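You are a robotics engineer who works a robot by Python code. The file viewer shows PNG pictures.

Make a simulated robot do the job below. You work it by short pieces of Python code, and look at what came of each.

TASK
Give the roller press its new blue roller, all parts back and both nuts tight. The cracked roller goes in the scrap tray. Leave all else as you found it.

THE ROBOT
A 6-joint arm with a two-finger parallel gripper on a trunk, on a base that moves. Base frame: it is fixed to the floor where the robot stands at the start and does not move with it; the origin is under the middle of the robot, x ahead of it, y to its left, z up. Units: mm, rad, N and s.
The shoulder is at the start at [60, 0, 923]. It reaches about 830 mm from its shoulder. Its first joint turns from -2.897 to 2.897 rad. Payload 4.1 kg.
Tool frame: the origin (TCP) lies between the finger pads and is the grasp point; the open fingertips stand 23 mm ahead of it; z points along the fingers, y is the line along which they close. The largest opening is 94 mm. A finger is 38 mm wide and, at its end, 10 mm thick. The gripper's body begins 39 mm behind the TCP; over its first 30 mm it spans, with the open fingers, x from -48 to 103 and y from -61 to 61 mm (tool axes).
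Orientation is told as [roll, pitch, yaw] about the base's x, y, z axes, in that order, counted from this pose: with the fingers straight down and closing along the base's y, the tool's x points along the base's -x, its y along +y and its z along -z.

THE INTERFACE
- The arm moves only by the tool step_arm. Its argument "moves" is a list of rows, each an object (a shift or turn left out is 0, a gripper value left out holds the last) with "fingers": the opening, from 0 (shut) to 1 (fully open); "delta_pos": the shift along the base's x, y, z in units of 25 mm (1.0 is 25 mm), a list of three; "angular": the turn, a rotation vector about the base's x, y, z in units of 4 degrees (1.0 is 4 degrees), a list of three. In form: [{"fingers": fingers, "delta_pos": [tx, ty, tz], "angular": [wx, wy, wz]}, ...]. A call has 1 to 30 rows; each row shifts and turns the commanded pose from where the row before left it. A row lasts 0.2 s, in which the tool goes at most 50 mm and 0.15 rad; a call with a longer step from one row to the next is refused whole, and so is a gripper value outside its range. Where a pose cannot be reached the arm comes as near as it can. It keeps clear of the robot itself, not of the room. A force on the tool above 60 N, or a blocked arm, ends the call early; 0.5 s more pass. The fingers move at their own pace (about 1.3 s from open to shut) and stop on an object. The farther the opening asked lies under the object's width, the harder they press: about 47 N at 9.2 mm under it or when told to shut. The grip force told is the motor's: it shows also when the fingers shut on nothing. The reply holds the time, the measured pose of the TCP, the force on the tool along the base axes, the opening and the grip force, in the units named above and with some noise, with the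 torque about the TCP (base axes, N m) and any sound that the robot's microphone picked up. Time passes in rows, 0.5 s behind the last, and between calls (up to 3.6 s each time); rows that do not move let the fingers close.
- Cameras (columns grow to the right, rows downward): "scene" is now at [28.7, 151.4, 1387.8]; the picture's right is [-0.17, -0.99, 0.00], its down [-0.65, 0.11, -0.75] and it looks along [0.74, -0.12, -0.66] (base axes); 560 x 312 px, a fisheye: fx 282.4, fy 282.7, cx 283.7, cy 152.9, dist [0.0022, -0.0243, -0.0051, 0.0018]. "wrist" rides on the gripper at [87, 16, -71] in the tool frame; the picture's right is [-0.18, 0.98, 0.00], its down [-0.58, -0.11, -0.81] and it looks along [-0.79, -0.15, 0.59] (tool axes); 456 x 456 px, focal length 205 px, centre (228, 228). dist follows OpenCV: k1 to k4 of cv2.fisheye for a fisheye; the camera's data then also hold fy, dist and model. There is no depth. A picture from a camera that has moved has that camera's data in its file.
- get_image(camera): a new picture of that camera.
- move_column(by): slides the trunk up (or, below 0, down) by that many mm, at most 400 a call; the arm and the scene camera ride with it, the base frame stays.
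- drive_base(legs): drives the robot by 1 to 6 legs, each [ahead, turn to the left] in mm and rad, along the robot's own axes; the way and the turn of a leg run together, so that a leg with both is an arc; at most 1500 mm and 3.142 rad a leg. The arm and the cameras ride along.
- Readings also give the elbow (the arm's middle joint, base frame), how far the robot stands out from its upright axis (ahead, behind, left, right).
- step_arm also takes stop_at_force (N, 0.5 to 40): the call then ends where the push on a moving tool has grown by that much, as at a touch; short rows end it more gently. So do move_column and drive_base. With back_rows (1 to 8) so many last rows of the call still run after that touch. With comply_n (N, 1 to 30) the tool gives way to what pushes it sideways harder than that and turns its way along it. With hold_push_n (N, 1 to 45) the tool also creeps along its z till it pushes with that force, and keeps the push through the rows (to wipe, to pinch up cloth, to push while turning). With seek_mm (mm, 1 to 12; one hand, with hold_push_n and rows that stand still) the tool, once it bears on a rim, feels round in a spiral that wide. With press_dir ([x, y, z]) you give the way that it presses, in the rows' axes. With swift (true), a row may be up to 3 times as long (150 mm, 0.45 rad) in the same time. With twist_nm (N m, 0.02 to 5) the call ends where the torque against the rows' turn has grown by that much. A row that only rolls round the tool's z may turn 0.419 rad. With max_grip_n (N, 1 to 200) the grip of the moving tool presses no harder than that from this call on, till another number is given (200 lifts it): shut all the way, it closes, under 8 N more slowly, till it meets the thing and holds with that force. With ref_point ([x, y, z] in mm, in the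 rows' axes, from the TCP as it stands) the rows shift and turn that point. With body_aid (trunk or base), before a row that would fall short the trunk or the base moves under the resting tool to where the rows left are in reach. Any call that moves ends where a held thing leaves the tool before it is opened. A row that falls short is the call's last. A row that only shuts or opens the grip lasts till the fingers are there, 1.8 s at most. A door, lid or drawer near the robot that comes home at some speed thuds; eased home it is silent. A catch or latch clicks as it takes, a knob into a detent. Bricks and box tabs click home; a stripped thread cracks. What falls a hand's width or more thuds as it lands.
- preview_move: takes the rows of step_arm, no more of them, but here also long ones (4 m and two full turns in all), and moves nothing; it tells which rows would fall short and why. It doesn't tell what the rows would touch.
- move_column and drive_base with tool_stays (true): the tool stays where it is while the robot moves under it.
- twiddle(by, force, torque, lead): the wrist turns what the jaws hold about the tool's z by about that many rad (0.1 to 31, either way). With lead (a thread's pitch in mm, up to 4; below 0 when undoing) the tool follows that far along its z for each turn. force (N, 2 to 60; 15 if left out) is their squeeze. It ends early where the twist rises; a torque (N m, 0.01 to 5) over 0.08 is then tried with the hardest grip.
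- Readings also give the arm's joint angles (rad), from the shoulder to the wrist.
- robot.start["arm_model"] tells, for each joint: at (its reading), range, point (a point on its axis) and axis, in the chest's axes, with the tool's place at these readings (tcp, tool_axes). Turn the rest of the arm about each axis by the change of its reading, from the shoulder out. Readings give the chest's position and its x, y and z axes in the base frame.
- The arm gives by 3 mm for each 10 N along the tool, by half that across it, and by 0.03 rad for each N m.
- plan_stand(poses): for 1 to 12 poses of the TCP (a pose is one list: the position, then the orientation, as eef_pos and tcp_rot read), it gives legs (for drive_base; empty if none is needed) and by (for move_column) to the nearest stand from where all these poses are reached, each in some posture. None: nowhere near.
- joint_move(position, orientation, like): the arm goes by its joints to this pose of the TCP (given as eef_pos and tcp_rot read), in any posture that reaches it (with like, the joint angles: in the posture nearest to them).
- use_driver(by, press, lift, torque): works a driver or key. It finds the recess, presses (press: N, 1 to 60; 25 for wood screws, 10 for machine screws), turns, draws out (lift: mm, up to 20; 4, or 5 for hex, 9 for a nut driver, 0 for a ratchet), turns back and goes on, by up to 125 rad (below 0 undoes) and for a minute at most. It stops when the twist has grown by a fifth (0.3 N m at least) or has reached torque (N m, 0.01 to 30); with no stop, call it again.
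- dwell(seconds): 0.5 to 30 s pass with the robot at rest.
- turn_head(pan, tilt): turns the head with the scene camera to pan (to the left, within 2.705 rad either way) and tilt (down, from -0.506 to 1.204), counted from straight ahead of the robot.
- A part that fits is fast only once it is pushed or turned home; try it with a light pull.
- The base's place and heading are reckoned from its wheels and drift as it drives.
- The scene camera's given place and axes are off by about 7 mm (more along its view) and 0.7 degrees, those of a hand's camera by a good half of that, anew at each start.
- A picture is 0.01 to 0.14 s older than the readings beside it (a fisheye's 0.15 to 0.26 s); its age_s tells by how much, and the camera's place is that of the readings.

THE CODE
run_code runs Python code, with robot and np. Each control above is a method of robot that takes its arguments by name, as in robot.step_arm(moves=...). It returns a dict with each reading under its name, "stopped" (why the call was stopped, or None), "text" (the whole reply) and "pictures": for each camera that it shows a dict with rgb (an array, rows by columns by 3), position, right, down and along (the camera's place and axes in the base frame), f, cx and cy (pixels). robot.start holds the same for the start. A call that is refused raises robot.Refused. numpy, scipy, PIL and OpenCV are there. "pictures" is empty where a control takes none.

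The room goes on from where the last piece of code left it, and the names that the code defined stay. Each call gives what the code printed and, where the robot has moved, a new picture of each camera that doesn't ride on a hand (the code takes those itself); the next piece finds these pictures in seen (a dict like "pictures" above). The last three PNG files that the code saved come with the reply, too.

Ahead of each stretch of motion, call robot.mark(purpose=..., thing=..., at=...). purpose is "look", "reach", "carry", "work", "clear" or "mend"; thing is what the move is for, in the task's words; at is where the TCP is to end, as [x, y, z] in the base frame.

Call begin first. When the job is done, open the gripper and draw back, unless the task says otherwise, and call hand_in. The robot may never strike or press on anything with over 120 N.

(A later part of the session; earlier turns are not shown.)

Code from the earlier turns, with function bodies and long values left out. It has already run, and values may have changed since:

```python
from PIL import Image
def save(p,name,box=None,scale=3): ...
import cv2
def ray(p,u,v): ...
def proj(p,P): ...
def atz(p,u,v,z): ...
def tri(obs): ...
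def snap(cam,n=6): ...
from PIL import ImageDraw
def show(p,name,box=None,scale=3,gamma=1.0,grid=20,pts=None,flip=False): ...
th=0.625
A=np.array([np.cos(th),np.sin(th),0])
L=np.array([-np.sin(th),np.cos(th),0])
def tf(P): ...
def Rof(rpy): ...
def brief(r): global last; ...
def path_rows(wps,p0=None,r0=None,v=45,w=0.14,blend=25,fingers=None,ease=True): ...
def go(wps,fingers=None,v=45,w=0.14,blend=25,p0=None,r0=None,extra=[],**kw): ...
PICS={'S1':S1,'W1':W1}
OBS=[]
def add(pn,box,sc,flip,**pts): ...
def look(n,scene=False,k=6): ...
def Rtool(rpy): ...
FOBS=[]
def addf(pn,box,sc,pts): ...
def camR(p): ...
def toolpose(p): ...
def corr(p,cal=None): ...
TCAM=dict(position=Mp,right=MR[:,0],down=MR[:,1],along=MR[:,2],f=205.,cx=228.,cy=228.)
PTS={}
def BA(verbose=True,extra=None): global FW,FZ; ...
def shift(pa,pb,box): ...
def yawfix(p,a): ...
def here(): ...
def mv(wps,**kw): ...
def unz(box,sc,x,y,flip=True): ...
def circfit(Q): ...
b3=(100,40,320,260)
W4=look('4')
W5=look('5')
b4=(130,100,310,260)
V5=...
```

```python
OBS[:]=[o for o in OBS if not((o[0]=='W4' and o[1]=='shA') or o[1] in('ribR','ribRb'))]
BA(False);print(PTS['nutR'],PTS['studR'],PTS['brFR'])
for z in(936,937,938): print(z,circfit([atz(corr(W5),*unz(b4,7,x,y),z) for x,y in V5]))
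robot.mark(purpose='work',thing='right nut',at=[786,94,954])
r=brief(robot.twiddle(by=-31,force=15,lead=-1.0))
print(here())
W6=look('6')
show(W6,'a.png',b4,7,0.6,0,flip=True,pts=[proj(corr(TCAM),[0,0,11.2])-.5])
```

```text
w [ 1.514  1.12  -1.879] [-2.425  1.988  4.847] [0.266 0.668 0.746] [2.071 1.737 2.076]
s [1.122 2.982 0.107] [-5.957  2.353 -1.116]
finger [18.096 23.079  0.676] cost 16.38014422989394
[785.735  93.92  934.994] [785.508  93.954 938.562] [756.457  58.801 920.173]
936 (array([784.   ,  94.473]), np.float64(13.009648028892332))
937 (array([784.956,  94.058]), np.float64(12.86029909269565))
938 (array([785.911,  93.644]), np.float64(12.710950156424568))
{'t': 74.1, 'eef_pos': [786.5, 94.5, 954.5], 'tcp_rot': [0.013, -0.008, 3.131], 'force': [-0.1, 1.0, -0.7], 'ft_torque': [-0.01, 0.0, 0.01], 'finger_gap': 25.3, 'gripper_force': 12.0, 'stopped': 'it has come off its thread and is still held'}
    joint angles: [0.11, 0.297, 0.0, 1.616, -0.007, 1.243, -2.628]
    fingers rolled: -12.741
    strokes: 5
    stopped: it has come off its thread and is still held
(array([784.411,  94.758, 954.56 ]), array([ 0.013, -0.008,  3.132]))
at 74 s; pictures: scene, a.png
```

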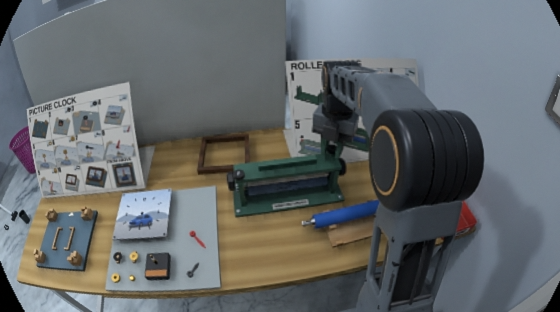

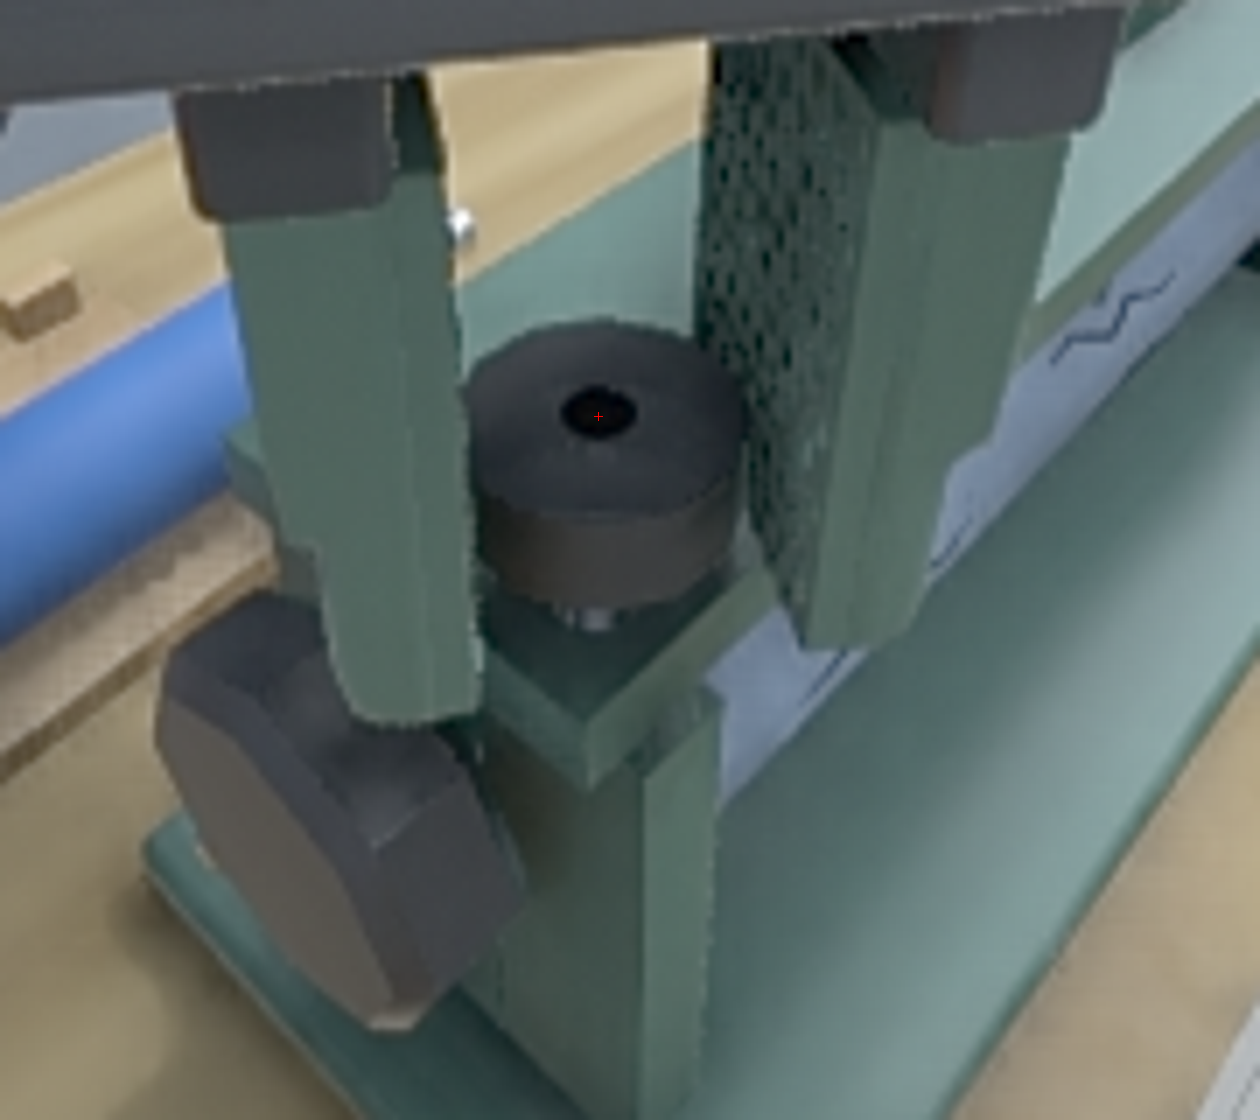

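```python
def ft(a,l,z): return a*A+l*L+np.array([0,0,z])
def ortho(p,z,name,ar=(430,830),lr=(-780,40),s=1.6,grid=50,gamma=0.7,marks=None):
    aa=np.arange(ar[1],ar[0],-1/s);ll=np.arange(lr[1],lr[0],-1/s)
    LL,AA=np.meshgrid(ll,aa);P=AA[...,None]*A+LL[...,None]*L+[0,0,z]
    q=corr(p);uv=proj(q,P.reshape(-1,3)).reshape(*AA.shape,2).astype(np.float32)-0.5
    im=cv2.remap(np.asarray(p['rgb'],np.float32),uv[...,0],uv[...,1],cv2.INTER_CUBIC)
    im[((P-q['position'])@q['along'])<0]=0
    im=Image.fromarray((np.clip(im/255,0,1)**gamma*255).astype(np.uint8));d=ImageDraw.Draw(im)
    for a in range(-(-ar[0]//grid)*grid,ar[1],grid):
        y=(ar[1]-a)*s;d.text((2,y-5),str(a),fill='yellow')
        for l in range(-(-lr[0]//grid)*grid,lr[1],grid):
            x=(lr[1]-l)*s;d.line([(x-2,y),(x+2,y)],fill='yellow');d.line([(x,y-2),(x,y+2)],fill='yellow');d.text((x-10,2),str(l),fill='yellow')
    for a,l in marks or []:
        x=(lr[1]-l)*s;y=(ar[1]-a)*s;d.line([(x-5,y),(x+5,y)],fill='red');d.line([(x,y-5),(x,y+5)],fill='red')
    if name: im.save(name)
    return im
ortho(PICS['S1'],822,'a.png');ortho(PICS['W1'],822,'b.png')
print('nutL',tf(atz(corr(PICS['S1']),*[o[2:] for o in OBS if o[1]=='nutL'][0],935)))
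for n,z in(('ribL',938),('brBL',920),('baseFL',827),('scrL',831)): print(n,tf(atz(corr(PICS['S1']),*[o[2:] for o in OBS if o[1]==n][0],z)))
print('brBR',tf(atz(corr(W5),*[o[2:] for o in OBS if o[1]=='brBR'][0],920.2)),tf(PTS['brFR']))
```

```text
nutL [ 657.011 -155.5    935.   ]
ribL [ 666.53 -201.04  938.  ]
brBL [ 700.75  -144.959  920.   ]
baseFL [ 621.063 -132.086  827.   ]
scrL [ 631.204 -140.146  831.   ]
brBR [ 699.738 -393.181  920.2  ] [ 647.863 -394.915  920.173]
at 74 s; pictures: a.png, b.png
```

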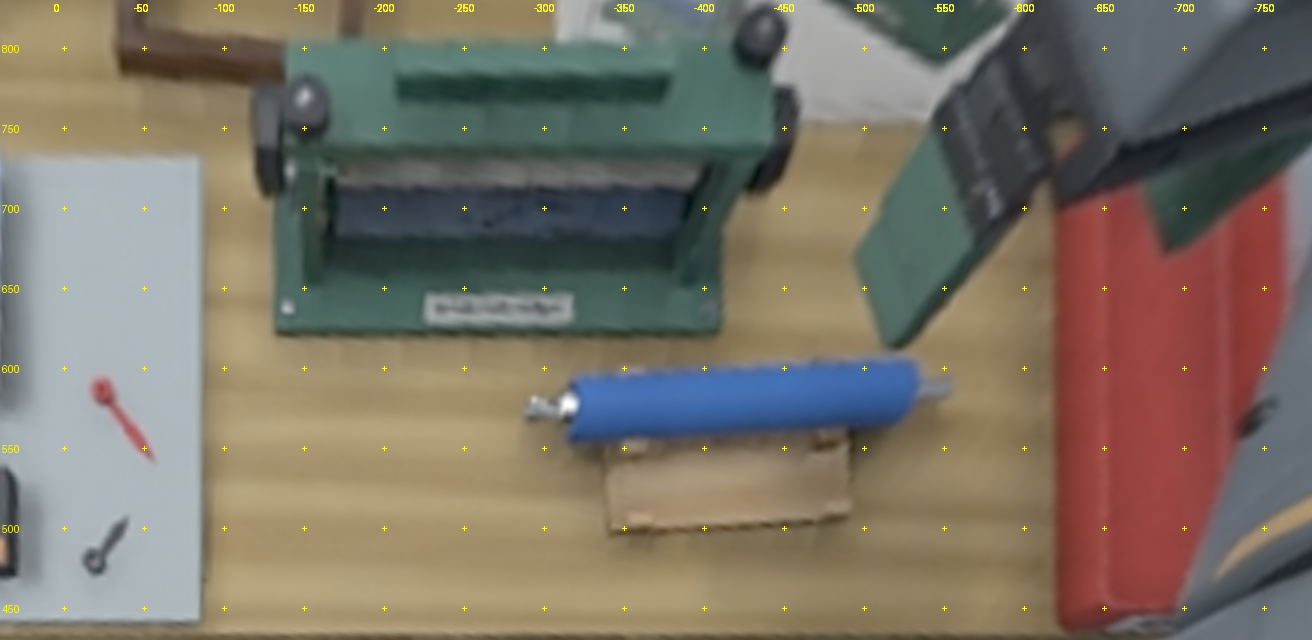

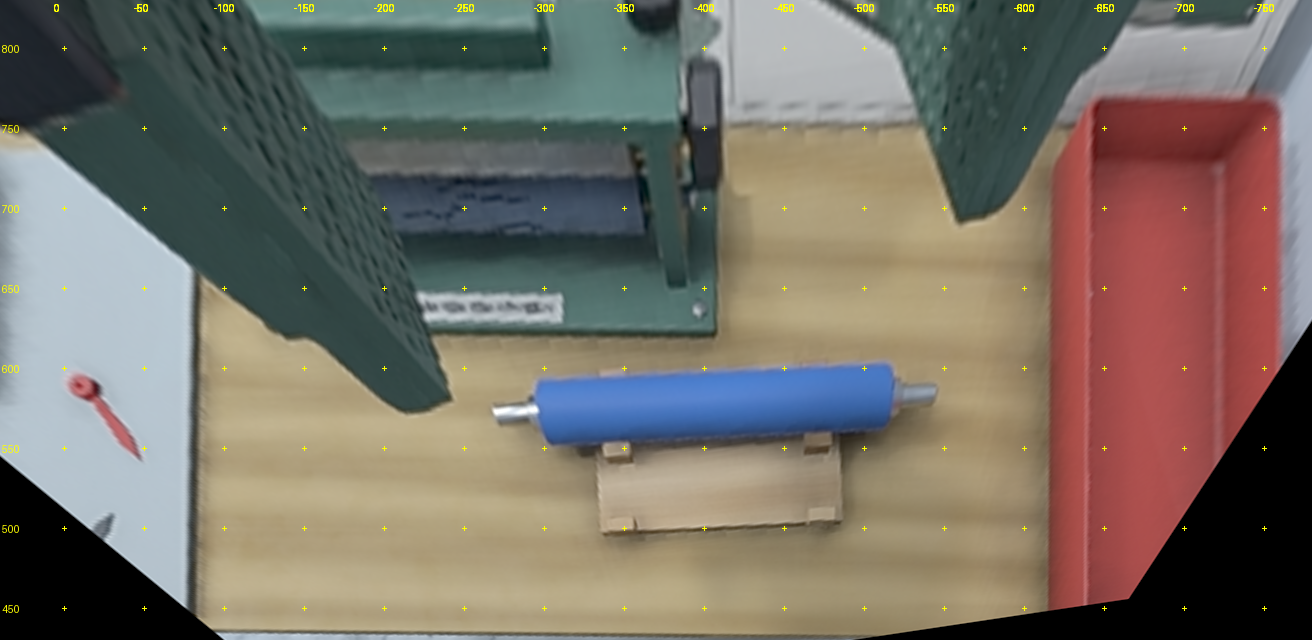

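```python
YP=th+np.pi/2
parkR=ft(665,-498,848)
robot.mark(purpose='carry',thing='right nut',at=parkR.tolist())
t,rp=here()
rows=path_rows([([t[0],t[1],975],None)],t,rp,v=8,ease=False)
rows+=path_rows([([t[0],t[1],988],None),(ft(665,-498,975),[0,0,YP+0.3]),(ft(665,-498,860),[0,0,YP])],[t[0],t[1],975],rp,v=35)
r=brief(robot.step_arm(moves=rows))
if not r['stopped']:
    W7=look('7')
    r=brief(robot.step_arm(moves=[{'delta_pos':[0,0,-2/25]}]*10,stop_at_force=3))
    print(here())
    W8=look('8')
    show(W8,'a.png',b4,7,0.6,0,flip=True,pts=[proj(corr(TCAM),[0,0,11.2])-.5])
    show(W7,'w.png',(0,0,456,320),3,0.7,0,flip=True)
```

```text
{'t': 77.1, 'eef_pos': [832.9, -16.4, 858.2], 'tcp_rot': [-0.001, -0.005, 2.196], 'force': [-0.4, -0.6, -0.8], 'ft_torque': [-0.01, -0.02, 0.04], 'finger_gap': 24.9, 'gripper_force': 44.0, 'stopped': None}
    joint angles: [0.379, 0.414, 0.0, 1.752, 0.005, 0.977, -1.967]
    joints allow a turn about the tool's z of: [4.887, -1.047]
{'t': 79.4, 'eef_pos': [833.0, -15.0, 846.0], 'tcp_rot': [0.0, -0.005, 2.198], 'force': [0.3, 0.4, 0.0], 'ft_torque': [-0.01, -0.04, 0.01], 'finger_gap': 24.9, 'gripper_force': 44.1, 'stopped': "stopped in row 9: the force on the tool changed by as much as was asked; the commanded pose now lies on the row's line, as far along as the tool got"}
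    joint angles: [0.377, 0.433, 0.0, 1.765, 0.007, 0.946, -1.967]
    joints allow a turn about the tool's z of: [4.887, -1.047]
    stopped in row 9: the force on the tool changed by as much as was asked; the commanded pose now lies on the row's line, as far along as the tool got
(array([831.761, -14.616, 845.778]), array([-0.001, -0.004,  2.197]))
at 79 s; pictures: scene, a.png, w.png
```

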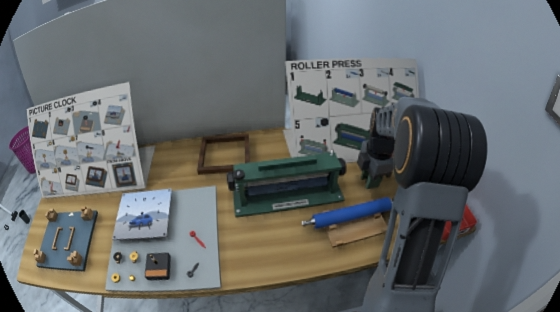

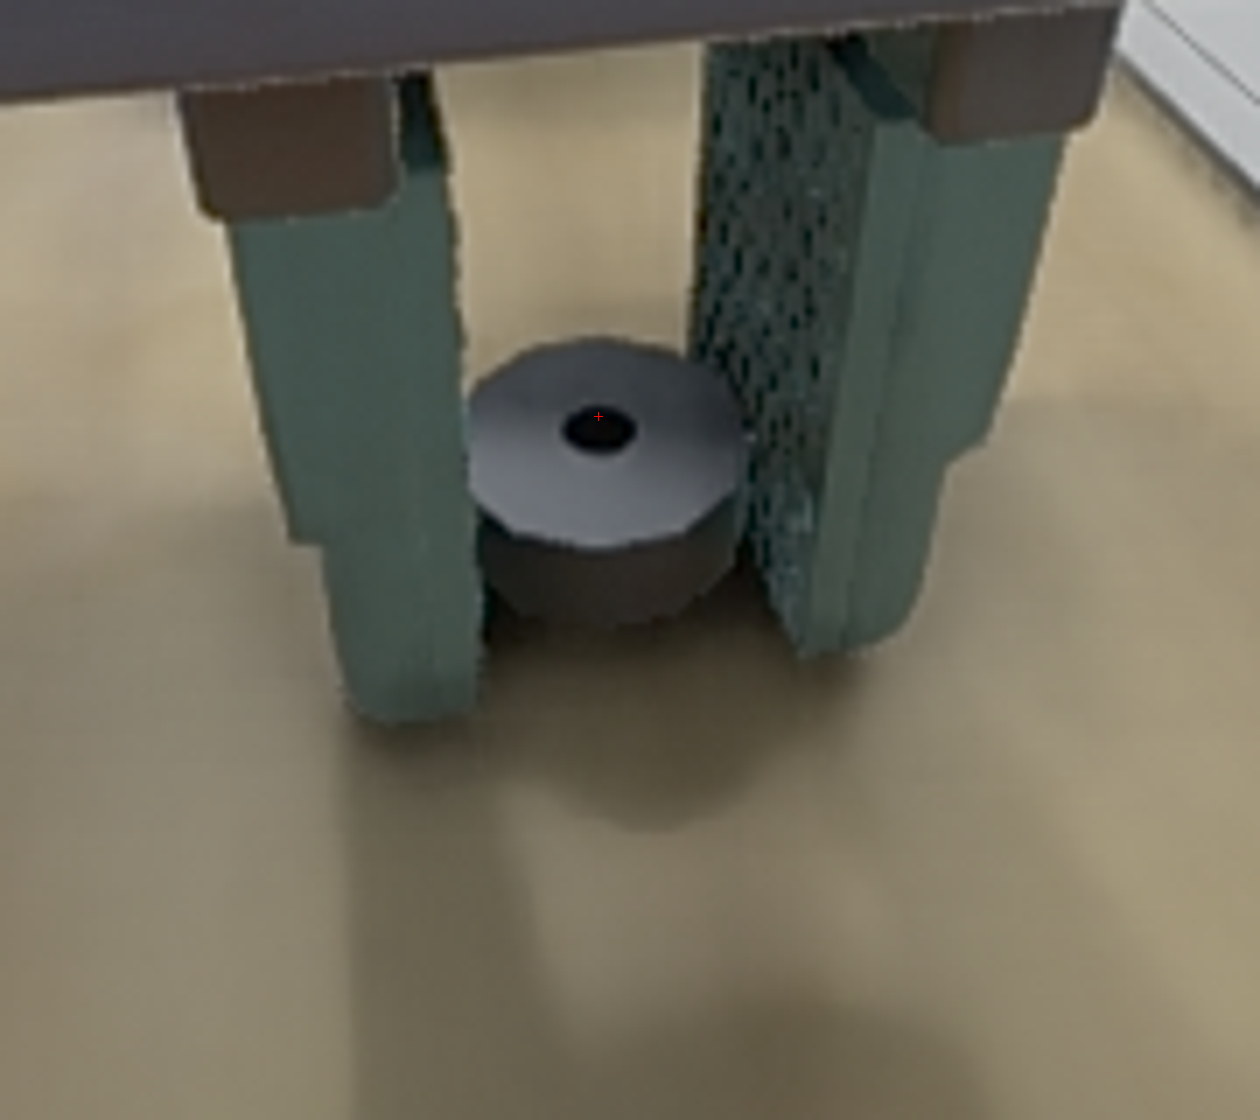

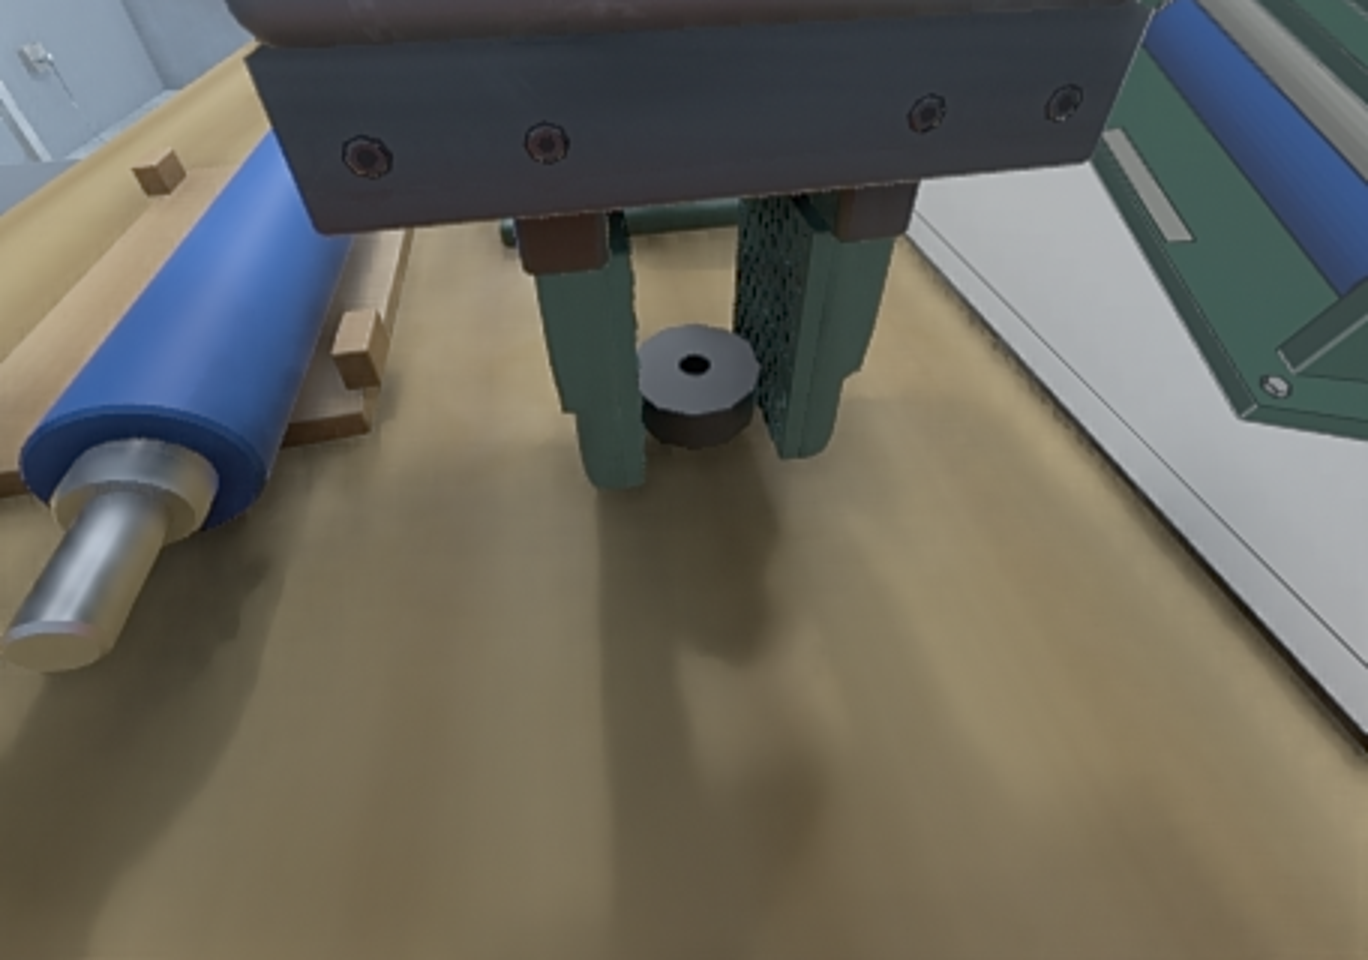

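```python
parkR,parkRrot=here()
robot.mark(purpose='clear',thing='right nut',at=[float(parkR[0]),float(parkR[1]),990])
r=brief(robot.step_arm(moves=[{'fingers':0.45}]))
W9=look('9')
nL=ft(656.5,-155.5,935)
robot.mark(purpose='reach',thing='left nut',at=[float(nL[0]),float(nL[1]),946])
r=mv([([parkR[0],parkR[1],900],None),([parkR[0],parkR[1],995],[0,0,YP-0.3]),([nL[0],nL[1],990],[0,0,0.4]),([nL[0],nL[1],968],[0,0,0.3])],blend=35,extra=[{}])
W10=look('10',True)
show(W9,'a.png',b4,5,0.6,0,flip=True,pts=[proj(corr(TCAM),[0,0,11.2])-.5])
show(W10,'w.png',(80,20,340,260),5,0.6,0,flip=True,pts=[proj(corr(W10),nL)-.5])
```

```text
{'t': 80.2, 'eef_pos': [833.0, -15.0, 845.9], 'tcp_rot': [0.0, -0.005, 2.198], 'force': [-0.7, 1.1, 1.3], 'ft_torque': [-0.02, 0.02, 0.02], 'finger_gap': 42.8, 'gripper_force': 0.0, 'stopped': None}
    mean force: [0.33, -0.15, 0.02]
    joint angles: [0.377, 0.433, 0.0, 1.766, 0.005, 0.946, -1.967]
    joints allow a turn about the tool's z of: [4.887, -1.047]
{'t': 84.0, 'eef_pos': [624.3, 257.6, 967.2], 'tcp_rot': [0.002, -0.001, 0.298], 'force': [0.0, -0.6, 0.4], 'ft_torque': [-0.02, 0.01, -0.01], 'finger_gap': 42.8, 'gripper_force': 0.1, 'stopped': None}
    joint angles: [-0.403, 0.26, 0.0, 1.628, 0.002, 1.253, 0.714]
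    joints allow a turn about the tool's z of: [2.269, -3.665]
   cam-tcp [624.3 257.5 967.6] [0.001 0.    0.298]
at 84 s; pictures: scene, a.png, w.png
```

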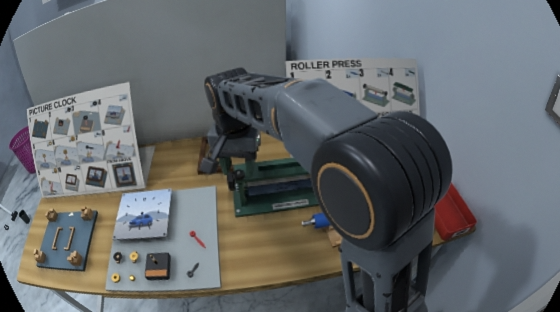

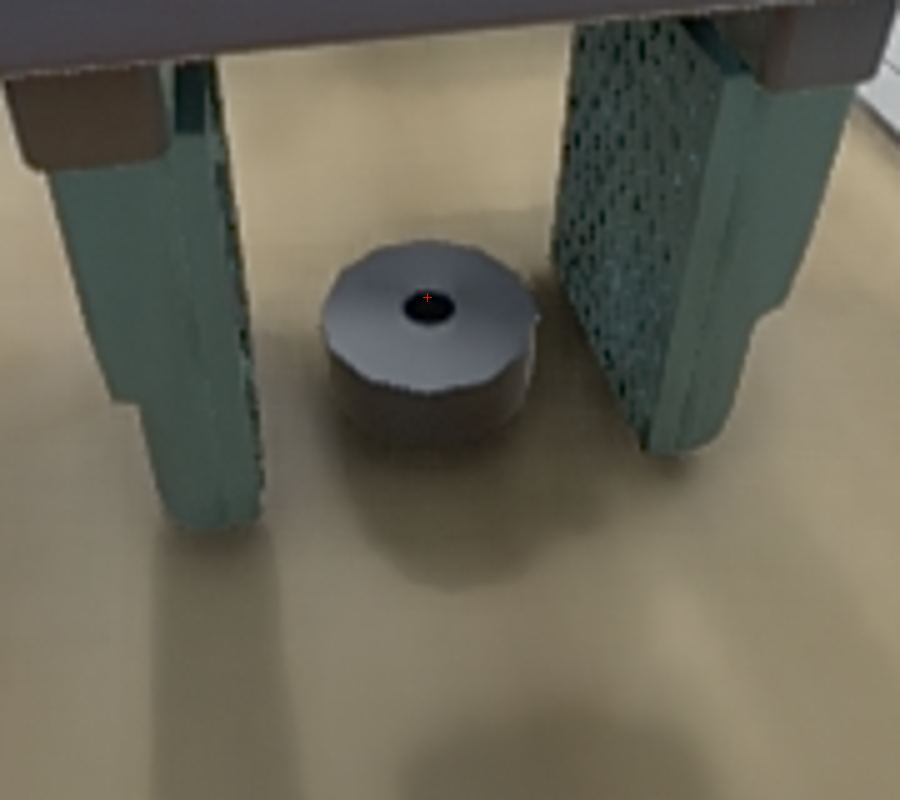

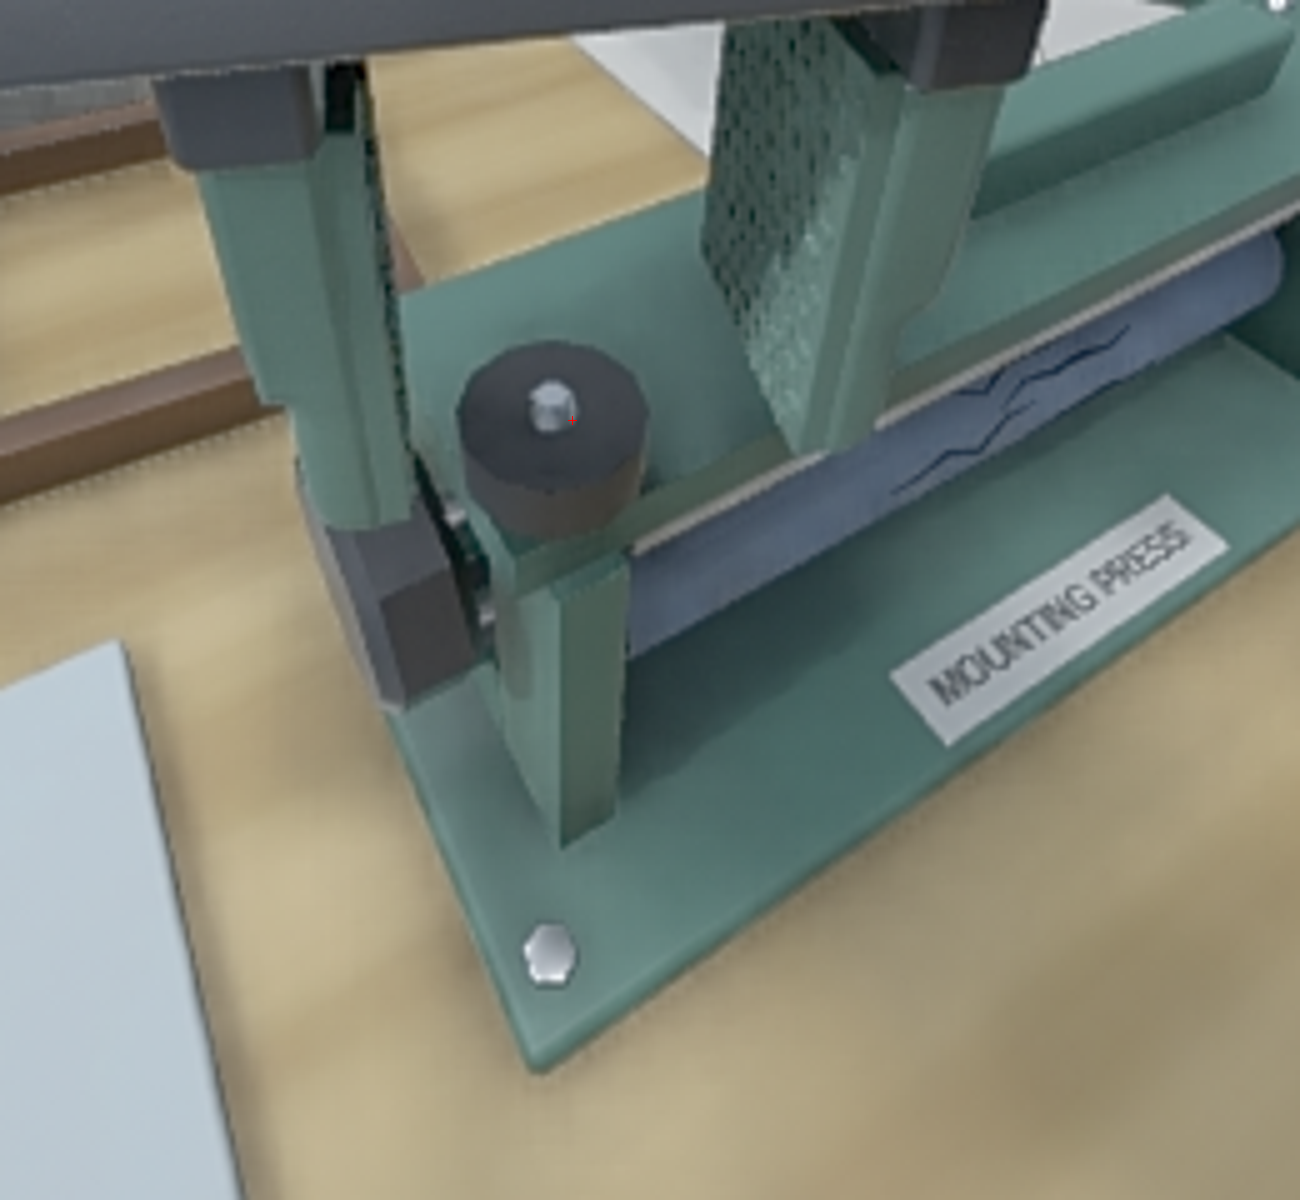

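```python
b10=(200,145,260,205)
show(W10,'a.png',b10,18,0.55,0,flip=True)
bb=(80,20,340,260)
add('W10',bb,5,True,nutL=(552,413),scrL=(551,952),baseFL=(538,1068),studL=(551,397),postLo=(562,848),postLi=(615,816),postTopL=(556,598))
BA(False)
for n,z in(('nutL',935),('studL',938.6),('scrL',831.2),('postLo',828),('postLi',828),('postTopL',911)):
    o=[o for o in OBS if o[0]=='W10' and o[1]==n][0];X=atz(corr(W10),*o[2:],z);print(n,X,tf(X),PTS.get(n))
```

```text
w [ 1.513  1.112 -1.878] [-2.354  1.977  4.896] [0.266 0.666 0.743] [2.029 1.726 2.056]
s [ 1.173  1.816 -1.147] [-7.173  1.877  0.544]
finger [18.099 23.1    0.679] cost 16.83712440831461
nutL [624.29  260.819 935.   ] [ 658.88  -153.756  935.   ] [626.804 261.149 931.943]
studL [623.903 260.863 938.6  ] [ 658.592 -153.494  938.6  ] None
scrL [595.562 258.826 831.2  ] [ 634.417 -138.564  831.2  ] [597.19  259.107 825.459]
postLo [612.412 258.81  828.   ] [ 648.072 -148.435  828.   ] None
postLi [618.796 249.442 828.   ] [ 647.769 -159.768  828.   ] None
postTopL [612.428 259.155 911.   ] [ 648.287 -148.165  911.   ] None
at 84 s; pictures: a.png
```

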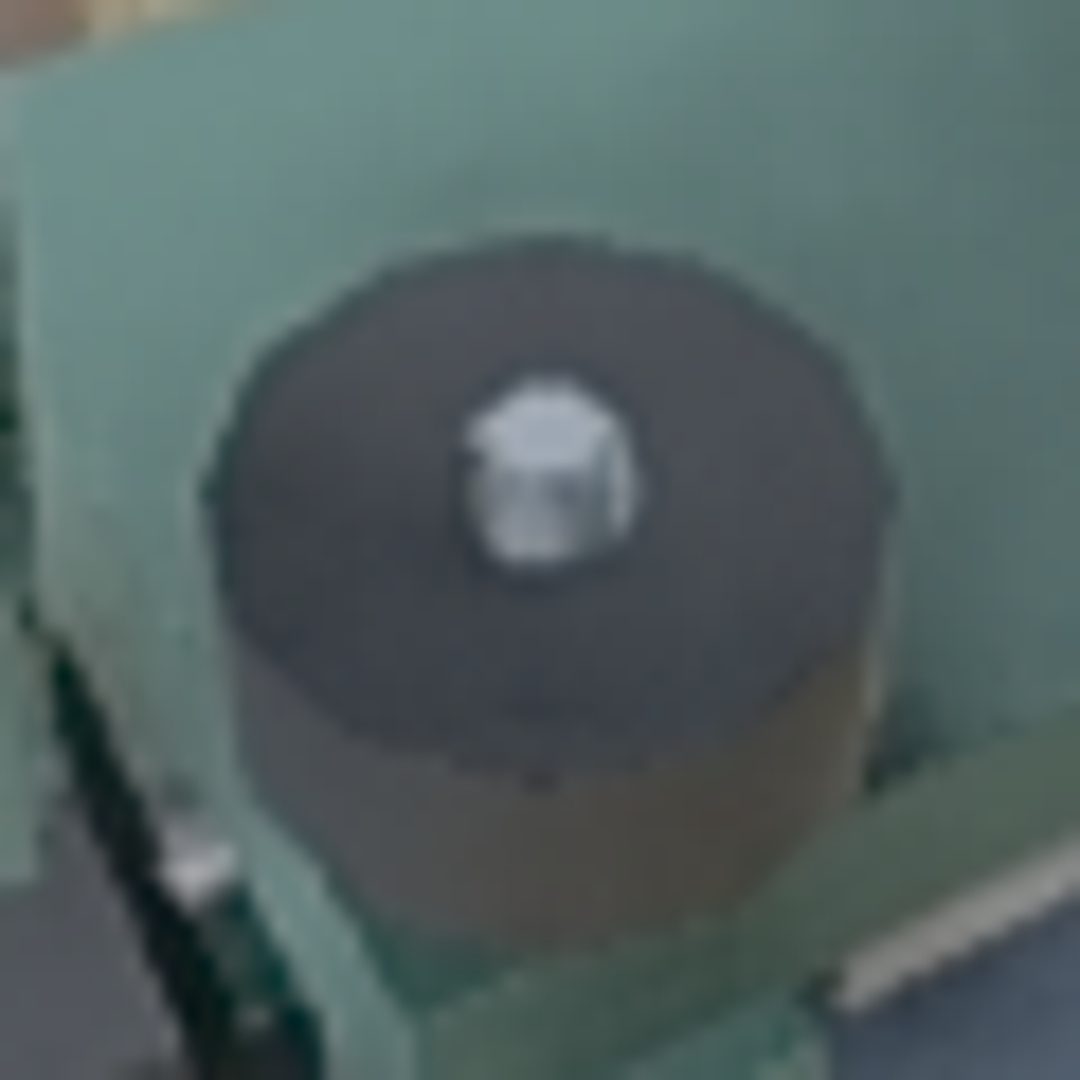

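```python
V=[atz(corr(W10),*unz(b10,18,x,y),935) for x,y in [(210,495),(258,362),(385,270),(555,238),(715,268),(838,358),(890,490),(850,640),(720,750),(540,782),(355,738),(230,630)]]
c,rad=circfit(V);ang=np.angle(np.mean([np.exp(12j*np.arctan2(v[1]-c[1],v[0]-c[0])) for v in V]))/12
print(c,rad,np.degrees(ang))
yw=ang+np.pi/12;yw+=np.round((0.3-yw)/(np.pi/6))*np.pi/6;print(yw)
robot.mark(purpose='reach',thing='left nut',at=[float(c[0]),float(c[1]),945.5])
r=mv([([c[0],c[1],945.5],[0,0,yw])],v=12,fingers=0.36,extra=[{'fingers':0.22},{},{}])
W11=look('11')
show(W11,'a.png',b4,7,0.6,0,flip=True,pts=[proj(corr(TCAM),[0,0,here()[0][2]-935])-.5])
```

```text
[624.618 260.819] 12.725099611323824 5.671322915796008
0.36078264562359486
{'t': 86.3, 'eef_pos': [624.1, 260.7, 946.5], 'tcp_rot': [0.0, 0.002, 0.36], 'force': [0.7, -0.6, -0.6], 'ft_torque': [-0.03, 0.02, -0.02], 'finger_gap': 24.2, 'gripper_force': 17.1, 'stopped': None}
    mean force: [-0.06, -0.81, -0.31]
    joint angles: [-0.408, 0.284, 0.0, 1.658, 0.002, 1.199, 0.658]
    joints allow a turn about the tool's z of: [2.269, -3.665]
   cam-tcp [623.9 261.5 945.6] [0.001 0.002 0.359]
at 86 s; pictures: scene, a.png
```

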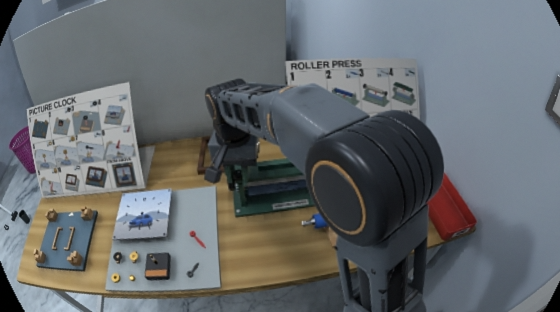

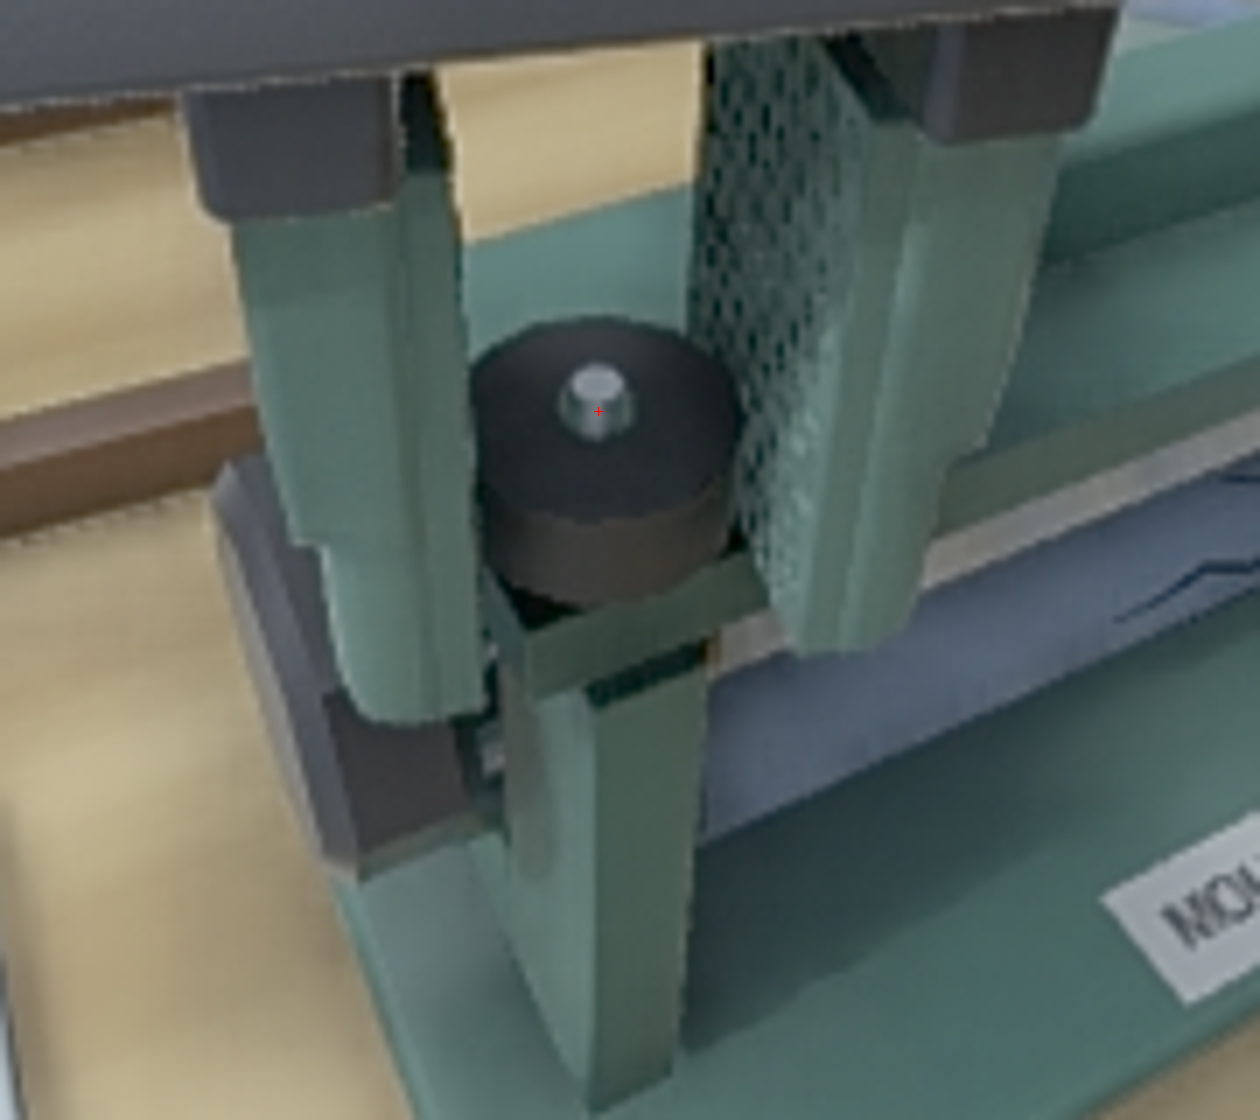

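```python
add('W11',b4,7,True,nutL=(599,410),studL=(598,383),postTopL=(595,710),postLo=(594,1113),postLi=(672,1072),brFL=(526,630))
add('W10',b10,18,True,studL=(550,424),nutL=(549,496),brFL=(420,1020))
robot.mark(purpose='work',thing='left nut',at=[624.2,261,955])
r=brief(robot.twiddle(by=-31,force=18,torque=1.0,lead=-1.0))
print(here())
W12=look('12')
show(W12,'a.png',b4,7,0.6,0,flip=True,pts=[proj(corr(TCAM),[0,0,11.2])-.5])
```

```text
{'t': 141.0, 'eef_pos': [623.8, 262.6, 954.5], 'tcp_rot': [0.011, 0.004, -2.6], 'force': [0.1, -1.0, -0.6], 'ft_torque': [0.01, -0.03, 0.02], 'finger_gap': 23.7, 'gripper_force': 16.6, 'stopped': 'it has come off its thread and is still held'}
    joint angles: [-0.414, 0.281, 0.0, 1.637, -0.012, 1.229, -2.655]
    fingers rolled: -25.307
    strokes: 9
    stopped: it has come off its thread and is still held
(array([621.868, 262.067, 955.222]), array([ 0.012,  0.001, -2.599]))
at 141 s; pictures: scene, a.png
```

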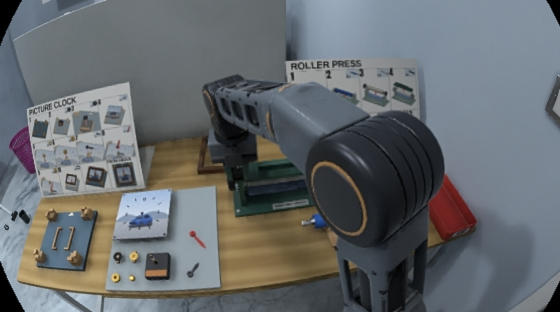

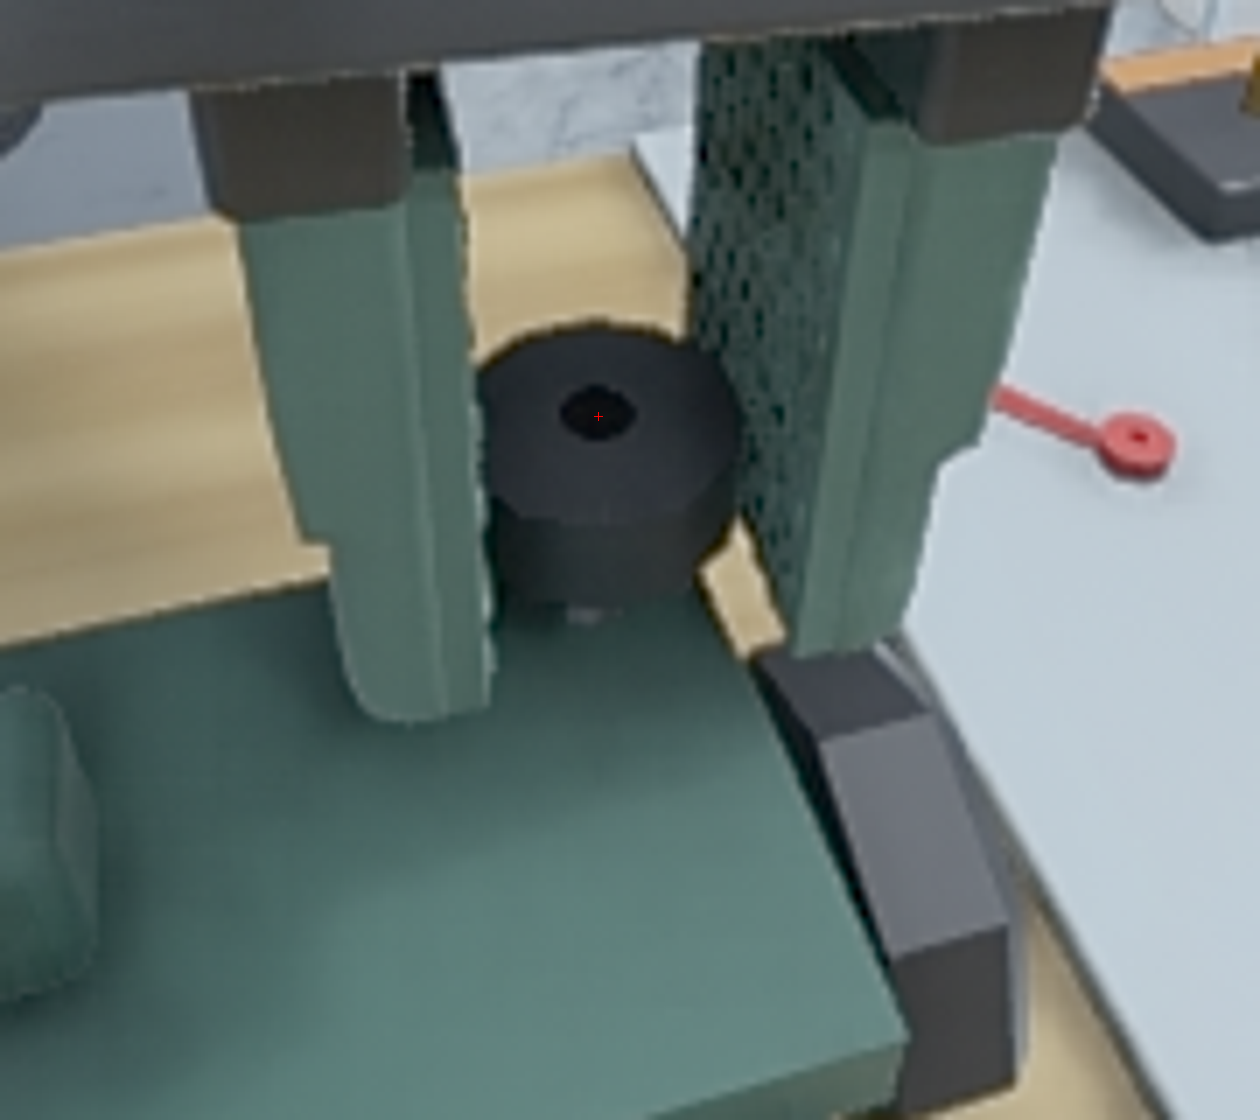

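```python
add('W12',b4,7,True,brBL=(909,1041))
parkL=ft(557,-155,846)
robot.mark(purpose='carry',thing='left nut',at=parkL.tolist())
t,rp=here()
rows=path_rows([([t[0]+0.5,t[1]-0.3,975],None)],t,rp,v=7,ease=False)
rows+=path_rows([([t[0],t[1],988],None),(ft(560,-155,970),[0,0,YP+0.35]),(ft(557,-155,925),[0,0,YP]),(ft(557,-155,857),[0,0,YP])],[t[0]+0.5,t[1]-0.3,975],rp,v=35)
r=brief(robot.step_arm(moves=rows))
if not r['stopped']:
    W13=look('13')
    r=brief(robot.step_arm(moves=[{'delta_pos':[0,0,-2/25]}]*9,stop_at_force=3))
    print(here())
    W14=look('14')
    show(W14,'a.png',b4,7,0.6,0,flip=True,pts=[proj(corr(TCAM),[0,0,11.2])-.5])
BA()
```

```text
{'t': 145.2, 'eef_pos': [542.9, 200.5, 857.6], 'tcp_rot': [0.006, -0.001, 2.194], 'force': [0.2, -0.1, -0.1], 'ft_torque': [0.0, -0.01, 0.03], 'finger_gap': 23.1, 'gripper_force': 45.0, 'stopped': None}
    joint angles: [-0.508, 0.14, 0.0, 2.142, 0.002, 0.864, -1.077]
    joints allow a turn about the tool's z of: [4.014, -1.92]
{'t': 147.4, 'eef_pos': [544.6, 199.0, 844.4], 'tcp_rot': [0.006, 0.001, 2.191], 'force': [0.3, 0.2, 2.1], 'ft_torque': [0.02, 0.01, 0.0], 'finger_gap': 23.1, 'gripper_force': 45.0, 'stopped': "stopped in row 9: the force on the tool changed by as much as was asked; the commanded pose now lies on the row's line, as far along as the tool got"}
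    joint angles: [-0.508, 0.164, 0.0, 2.157, 0.003, 0.826, -1.079]
    joints allow a turn about the tool's z of: [4.014, -1.92]
    stopped in row 9: the force on the tool changed by as much as was asked; the commanded pose now lies on the row's line, as far along as the tool got
(array([542.554, 199.216, 844.314]), array([ 0.007, -0.   ,  2.194]))
w [ 1.406  1.197 -2.259] [-2.115  2.394  6.204] [0.267 0.672 0.748] [2.04  1.743 2.104]
s [-0.196  1.239 -3.202] [-7.442  2.952  1.979]
finger [18.142 23.148  0.776] cost 30.875314888733794
baseFL [581.5 259.5 824.7] [ 623.4 -129.8  824.7] [1.  0.5 3.8] [('S1', 0.1), ('W10', 0.0)]
baseFR [740.8  33.1 827.5] [ 620.1 -406.6  827.5] [0.4 0.4 1.2] [('S1', 0.3), ('W1', 0.2), ('W2', 0.4), ('W3', 0.4), ('W5', 0.4)]
blueL [614.3  95.1 853.2] [ 553.8 -282.3  853.2] [1.1 1.6 2.8] [('S1', 0.5), ('W1', 0.3)]
blueR [ 774.3 -101.2  849. ] [ 568.7 -535.1  849. ] [5.3 0.8 7.3] [('S1', 0.4), ('W1', 0.2)]
brBL [652.6 296.5 920.4] [ 702.7 -141.3  920.4] [0.8 0.3 1.7] [('S1', 0.9), ('W12', 0.1)]
brFL [611.  265.  921.3] [ 650.6 -142.6  921.3] [2.7 0.8 3.9] [('W11', 1.0), ('W10', 1.4)]
brFR [756.2  58.9 920.3] [ 647.7 -394.7  920.3] [0.5 0.5 1.1] [('S1', 0.5), ('W1', 0.4), ('W2', 0.1), ('W3', 0.6), ('W4', 0.4)]
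crL [598.2  15.1 830.2] [ 493.9 -337.7  830.2] [1.  1.3 3.5] [('S1', 0.6), ('W1', 0.3)]
crR [688.3 -99.2 835.2] [ 500.2 -483.2  835.2] [2.6 0.7 5.7] [('S1', 0.4), ('W1', 0.2)]
nutL [624.9 261.2 934.2] [ 659.6 -153.8  934.2] [2.  0.5 2.3] [('S1', 0.1), ('W11', 0.6), ('W10', 0.6)]
nutR [785.5  94.  935.2] [ 692.  -383.4  935.2] [0.7 0.3 1.2] [('S1', 0.1), ('W1', 0.4), ('W3', 0.5), ('W2', 0.6), ('W4', 0.5)]
postLi [618.1 250.3 828.9] [ 647.7 -158.6  828.9] [ 5.8  0.6 13.9] [('W10', 0.9), ('W11', 0.7)]
postLo [611.2 259.3 830.4] [ 647.4 -147.3  830.4] [ 5.3  0.9 14. ] [('W10', 0.6), ('W11', 0.5)]
postR [747.5  65.9 830.6] [ 644.7 -383.9  830.6] [2.6 1.8 3.9] [('S1', 0.4), ('W1', 0.3)]
postRi [743.5  71.  828.4] [ 644.5 -377.5  828.4] [0.6 0.5 1.9] [('W3', 0.1), ('W1', 0.3)]
postTopL [617.1 260.3 902.6] [ 652.8 -150.   902.6] [3.3 0.6 5.2] [('W10', 0.6), ('W11', 0.6)]
postTopR [750.6  61.4 910. ] [ 644.6 -389.3  910. ] [0.8 1.  2. ] [('W4', 0.4), ('W3', 0.4), ('W2', 0.1)]
scrL [596.4 259.2 827.1] [ 635.3 -138.8  827.1] [1.3 0.5 4. ] [('S1', 0.3), ('W10', 0.1)]
scrR [744.8  46.4 831.3] [ 631.1 -398.1  831.3] [0.3 0.4 1.1] [('S1', 0.5), ('W2', 0.4), ('W1', 0.6), ('W3', 0.3), ('W5', 0.4)]
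shA [842.2 195.7 902.7] [ 797.5 -334.   902.7] [2.2 1.2 2.7] [('W2', 0.1), ('W1', 0.1), ('S1', 0.3)]
shB [858.8 104.6 827.5] [ 757.7 -417.6  827.5] [1.5 0.5 2.4] [('W2', 0.2), ('W1', 0.2), ('W3', 0.2)]
shC [885.3 115.2 880.3] [ 785.4 -424.5  880.3] [2.  0.6 2.3] [('W1', 0.4), ('W2', 0.2), ('S1', 0.2)]
studL [627.8 261.7 934.8] [ 662.2 -155.1  934.8] [2.9 0.6 3. ] [('W11', 0.7), ('W10', 0.8)]
studR [785.5  94.  938.5] [ 692.  -383.4  938.5] [0.2 0.2 0.8] [('W4', 0.2), ('W5', 0.1), ('W3', 0.3), ('W2', 0.4)]
[ 0.3 -0.1  0.   1.9  0.3  0.6  1.  -0.5  0.2  0.3  0.1 -0.4 -0.  -0.2
  0.1 -0.5  0.4  0.3]
at 147 s; pictures: scene, a.png
```

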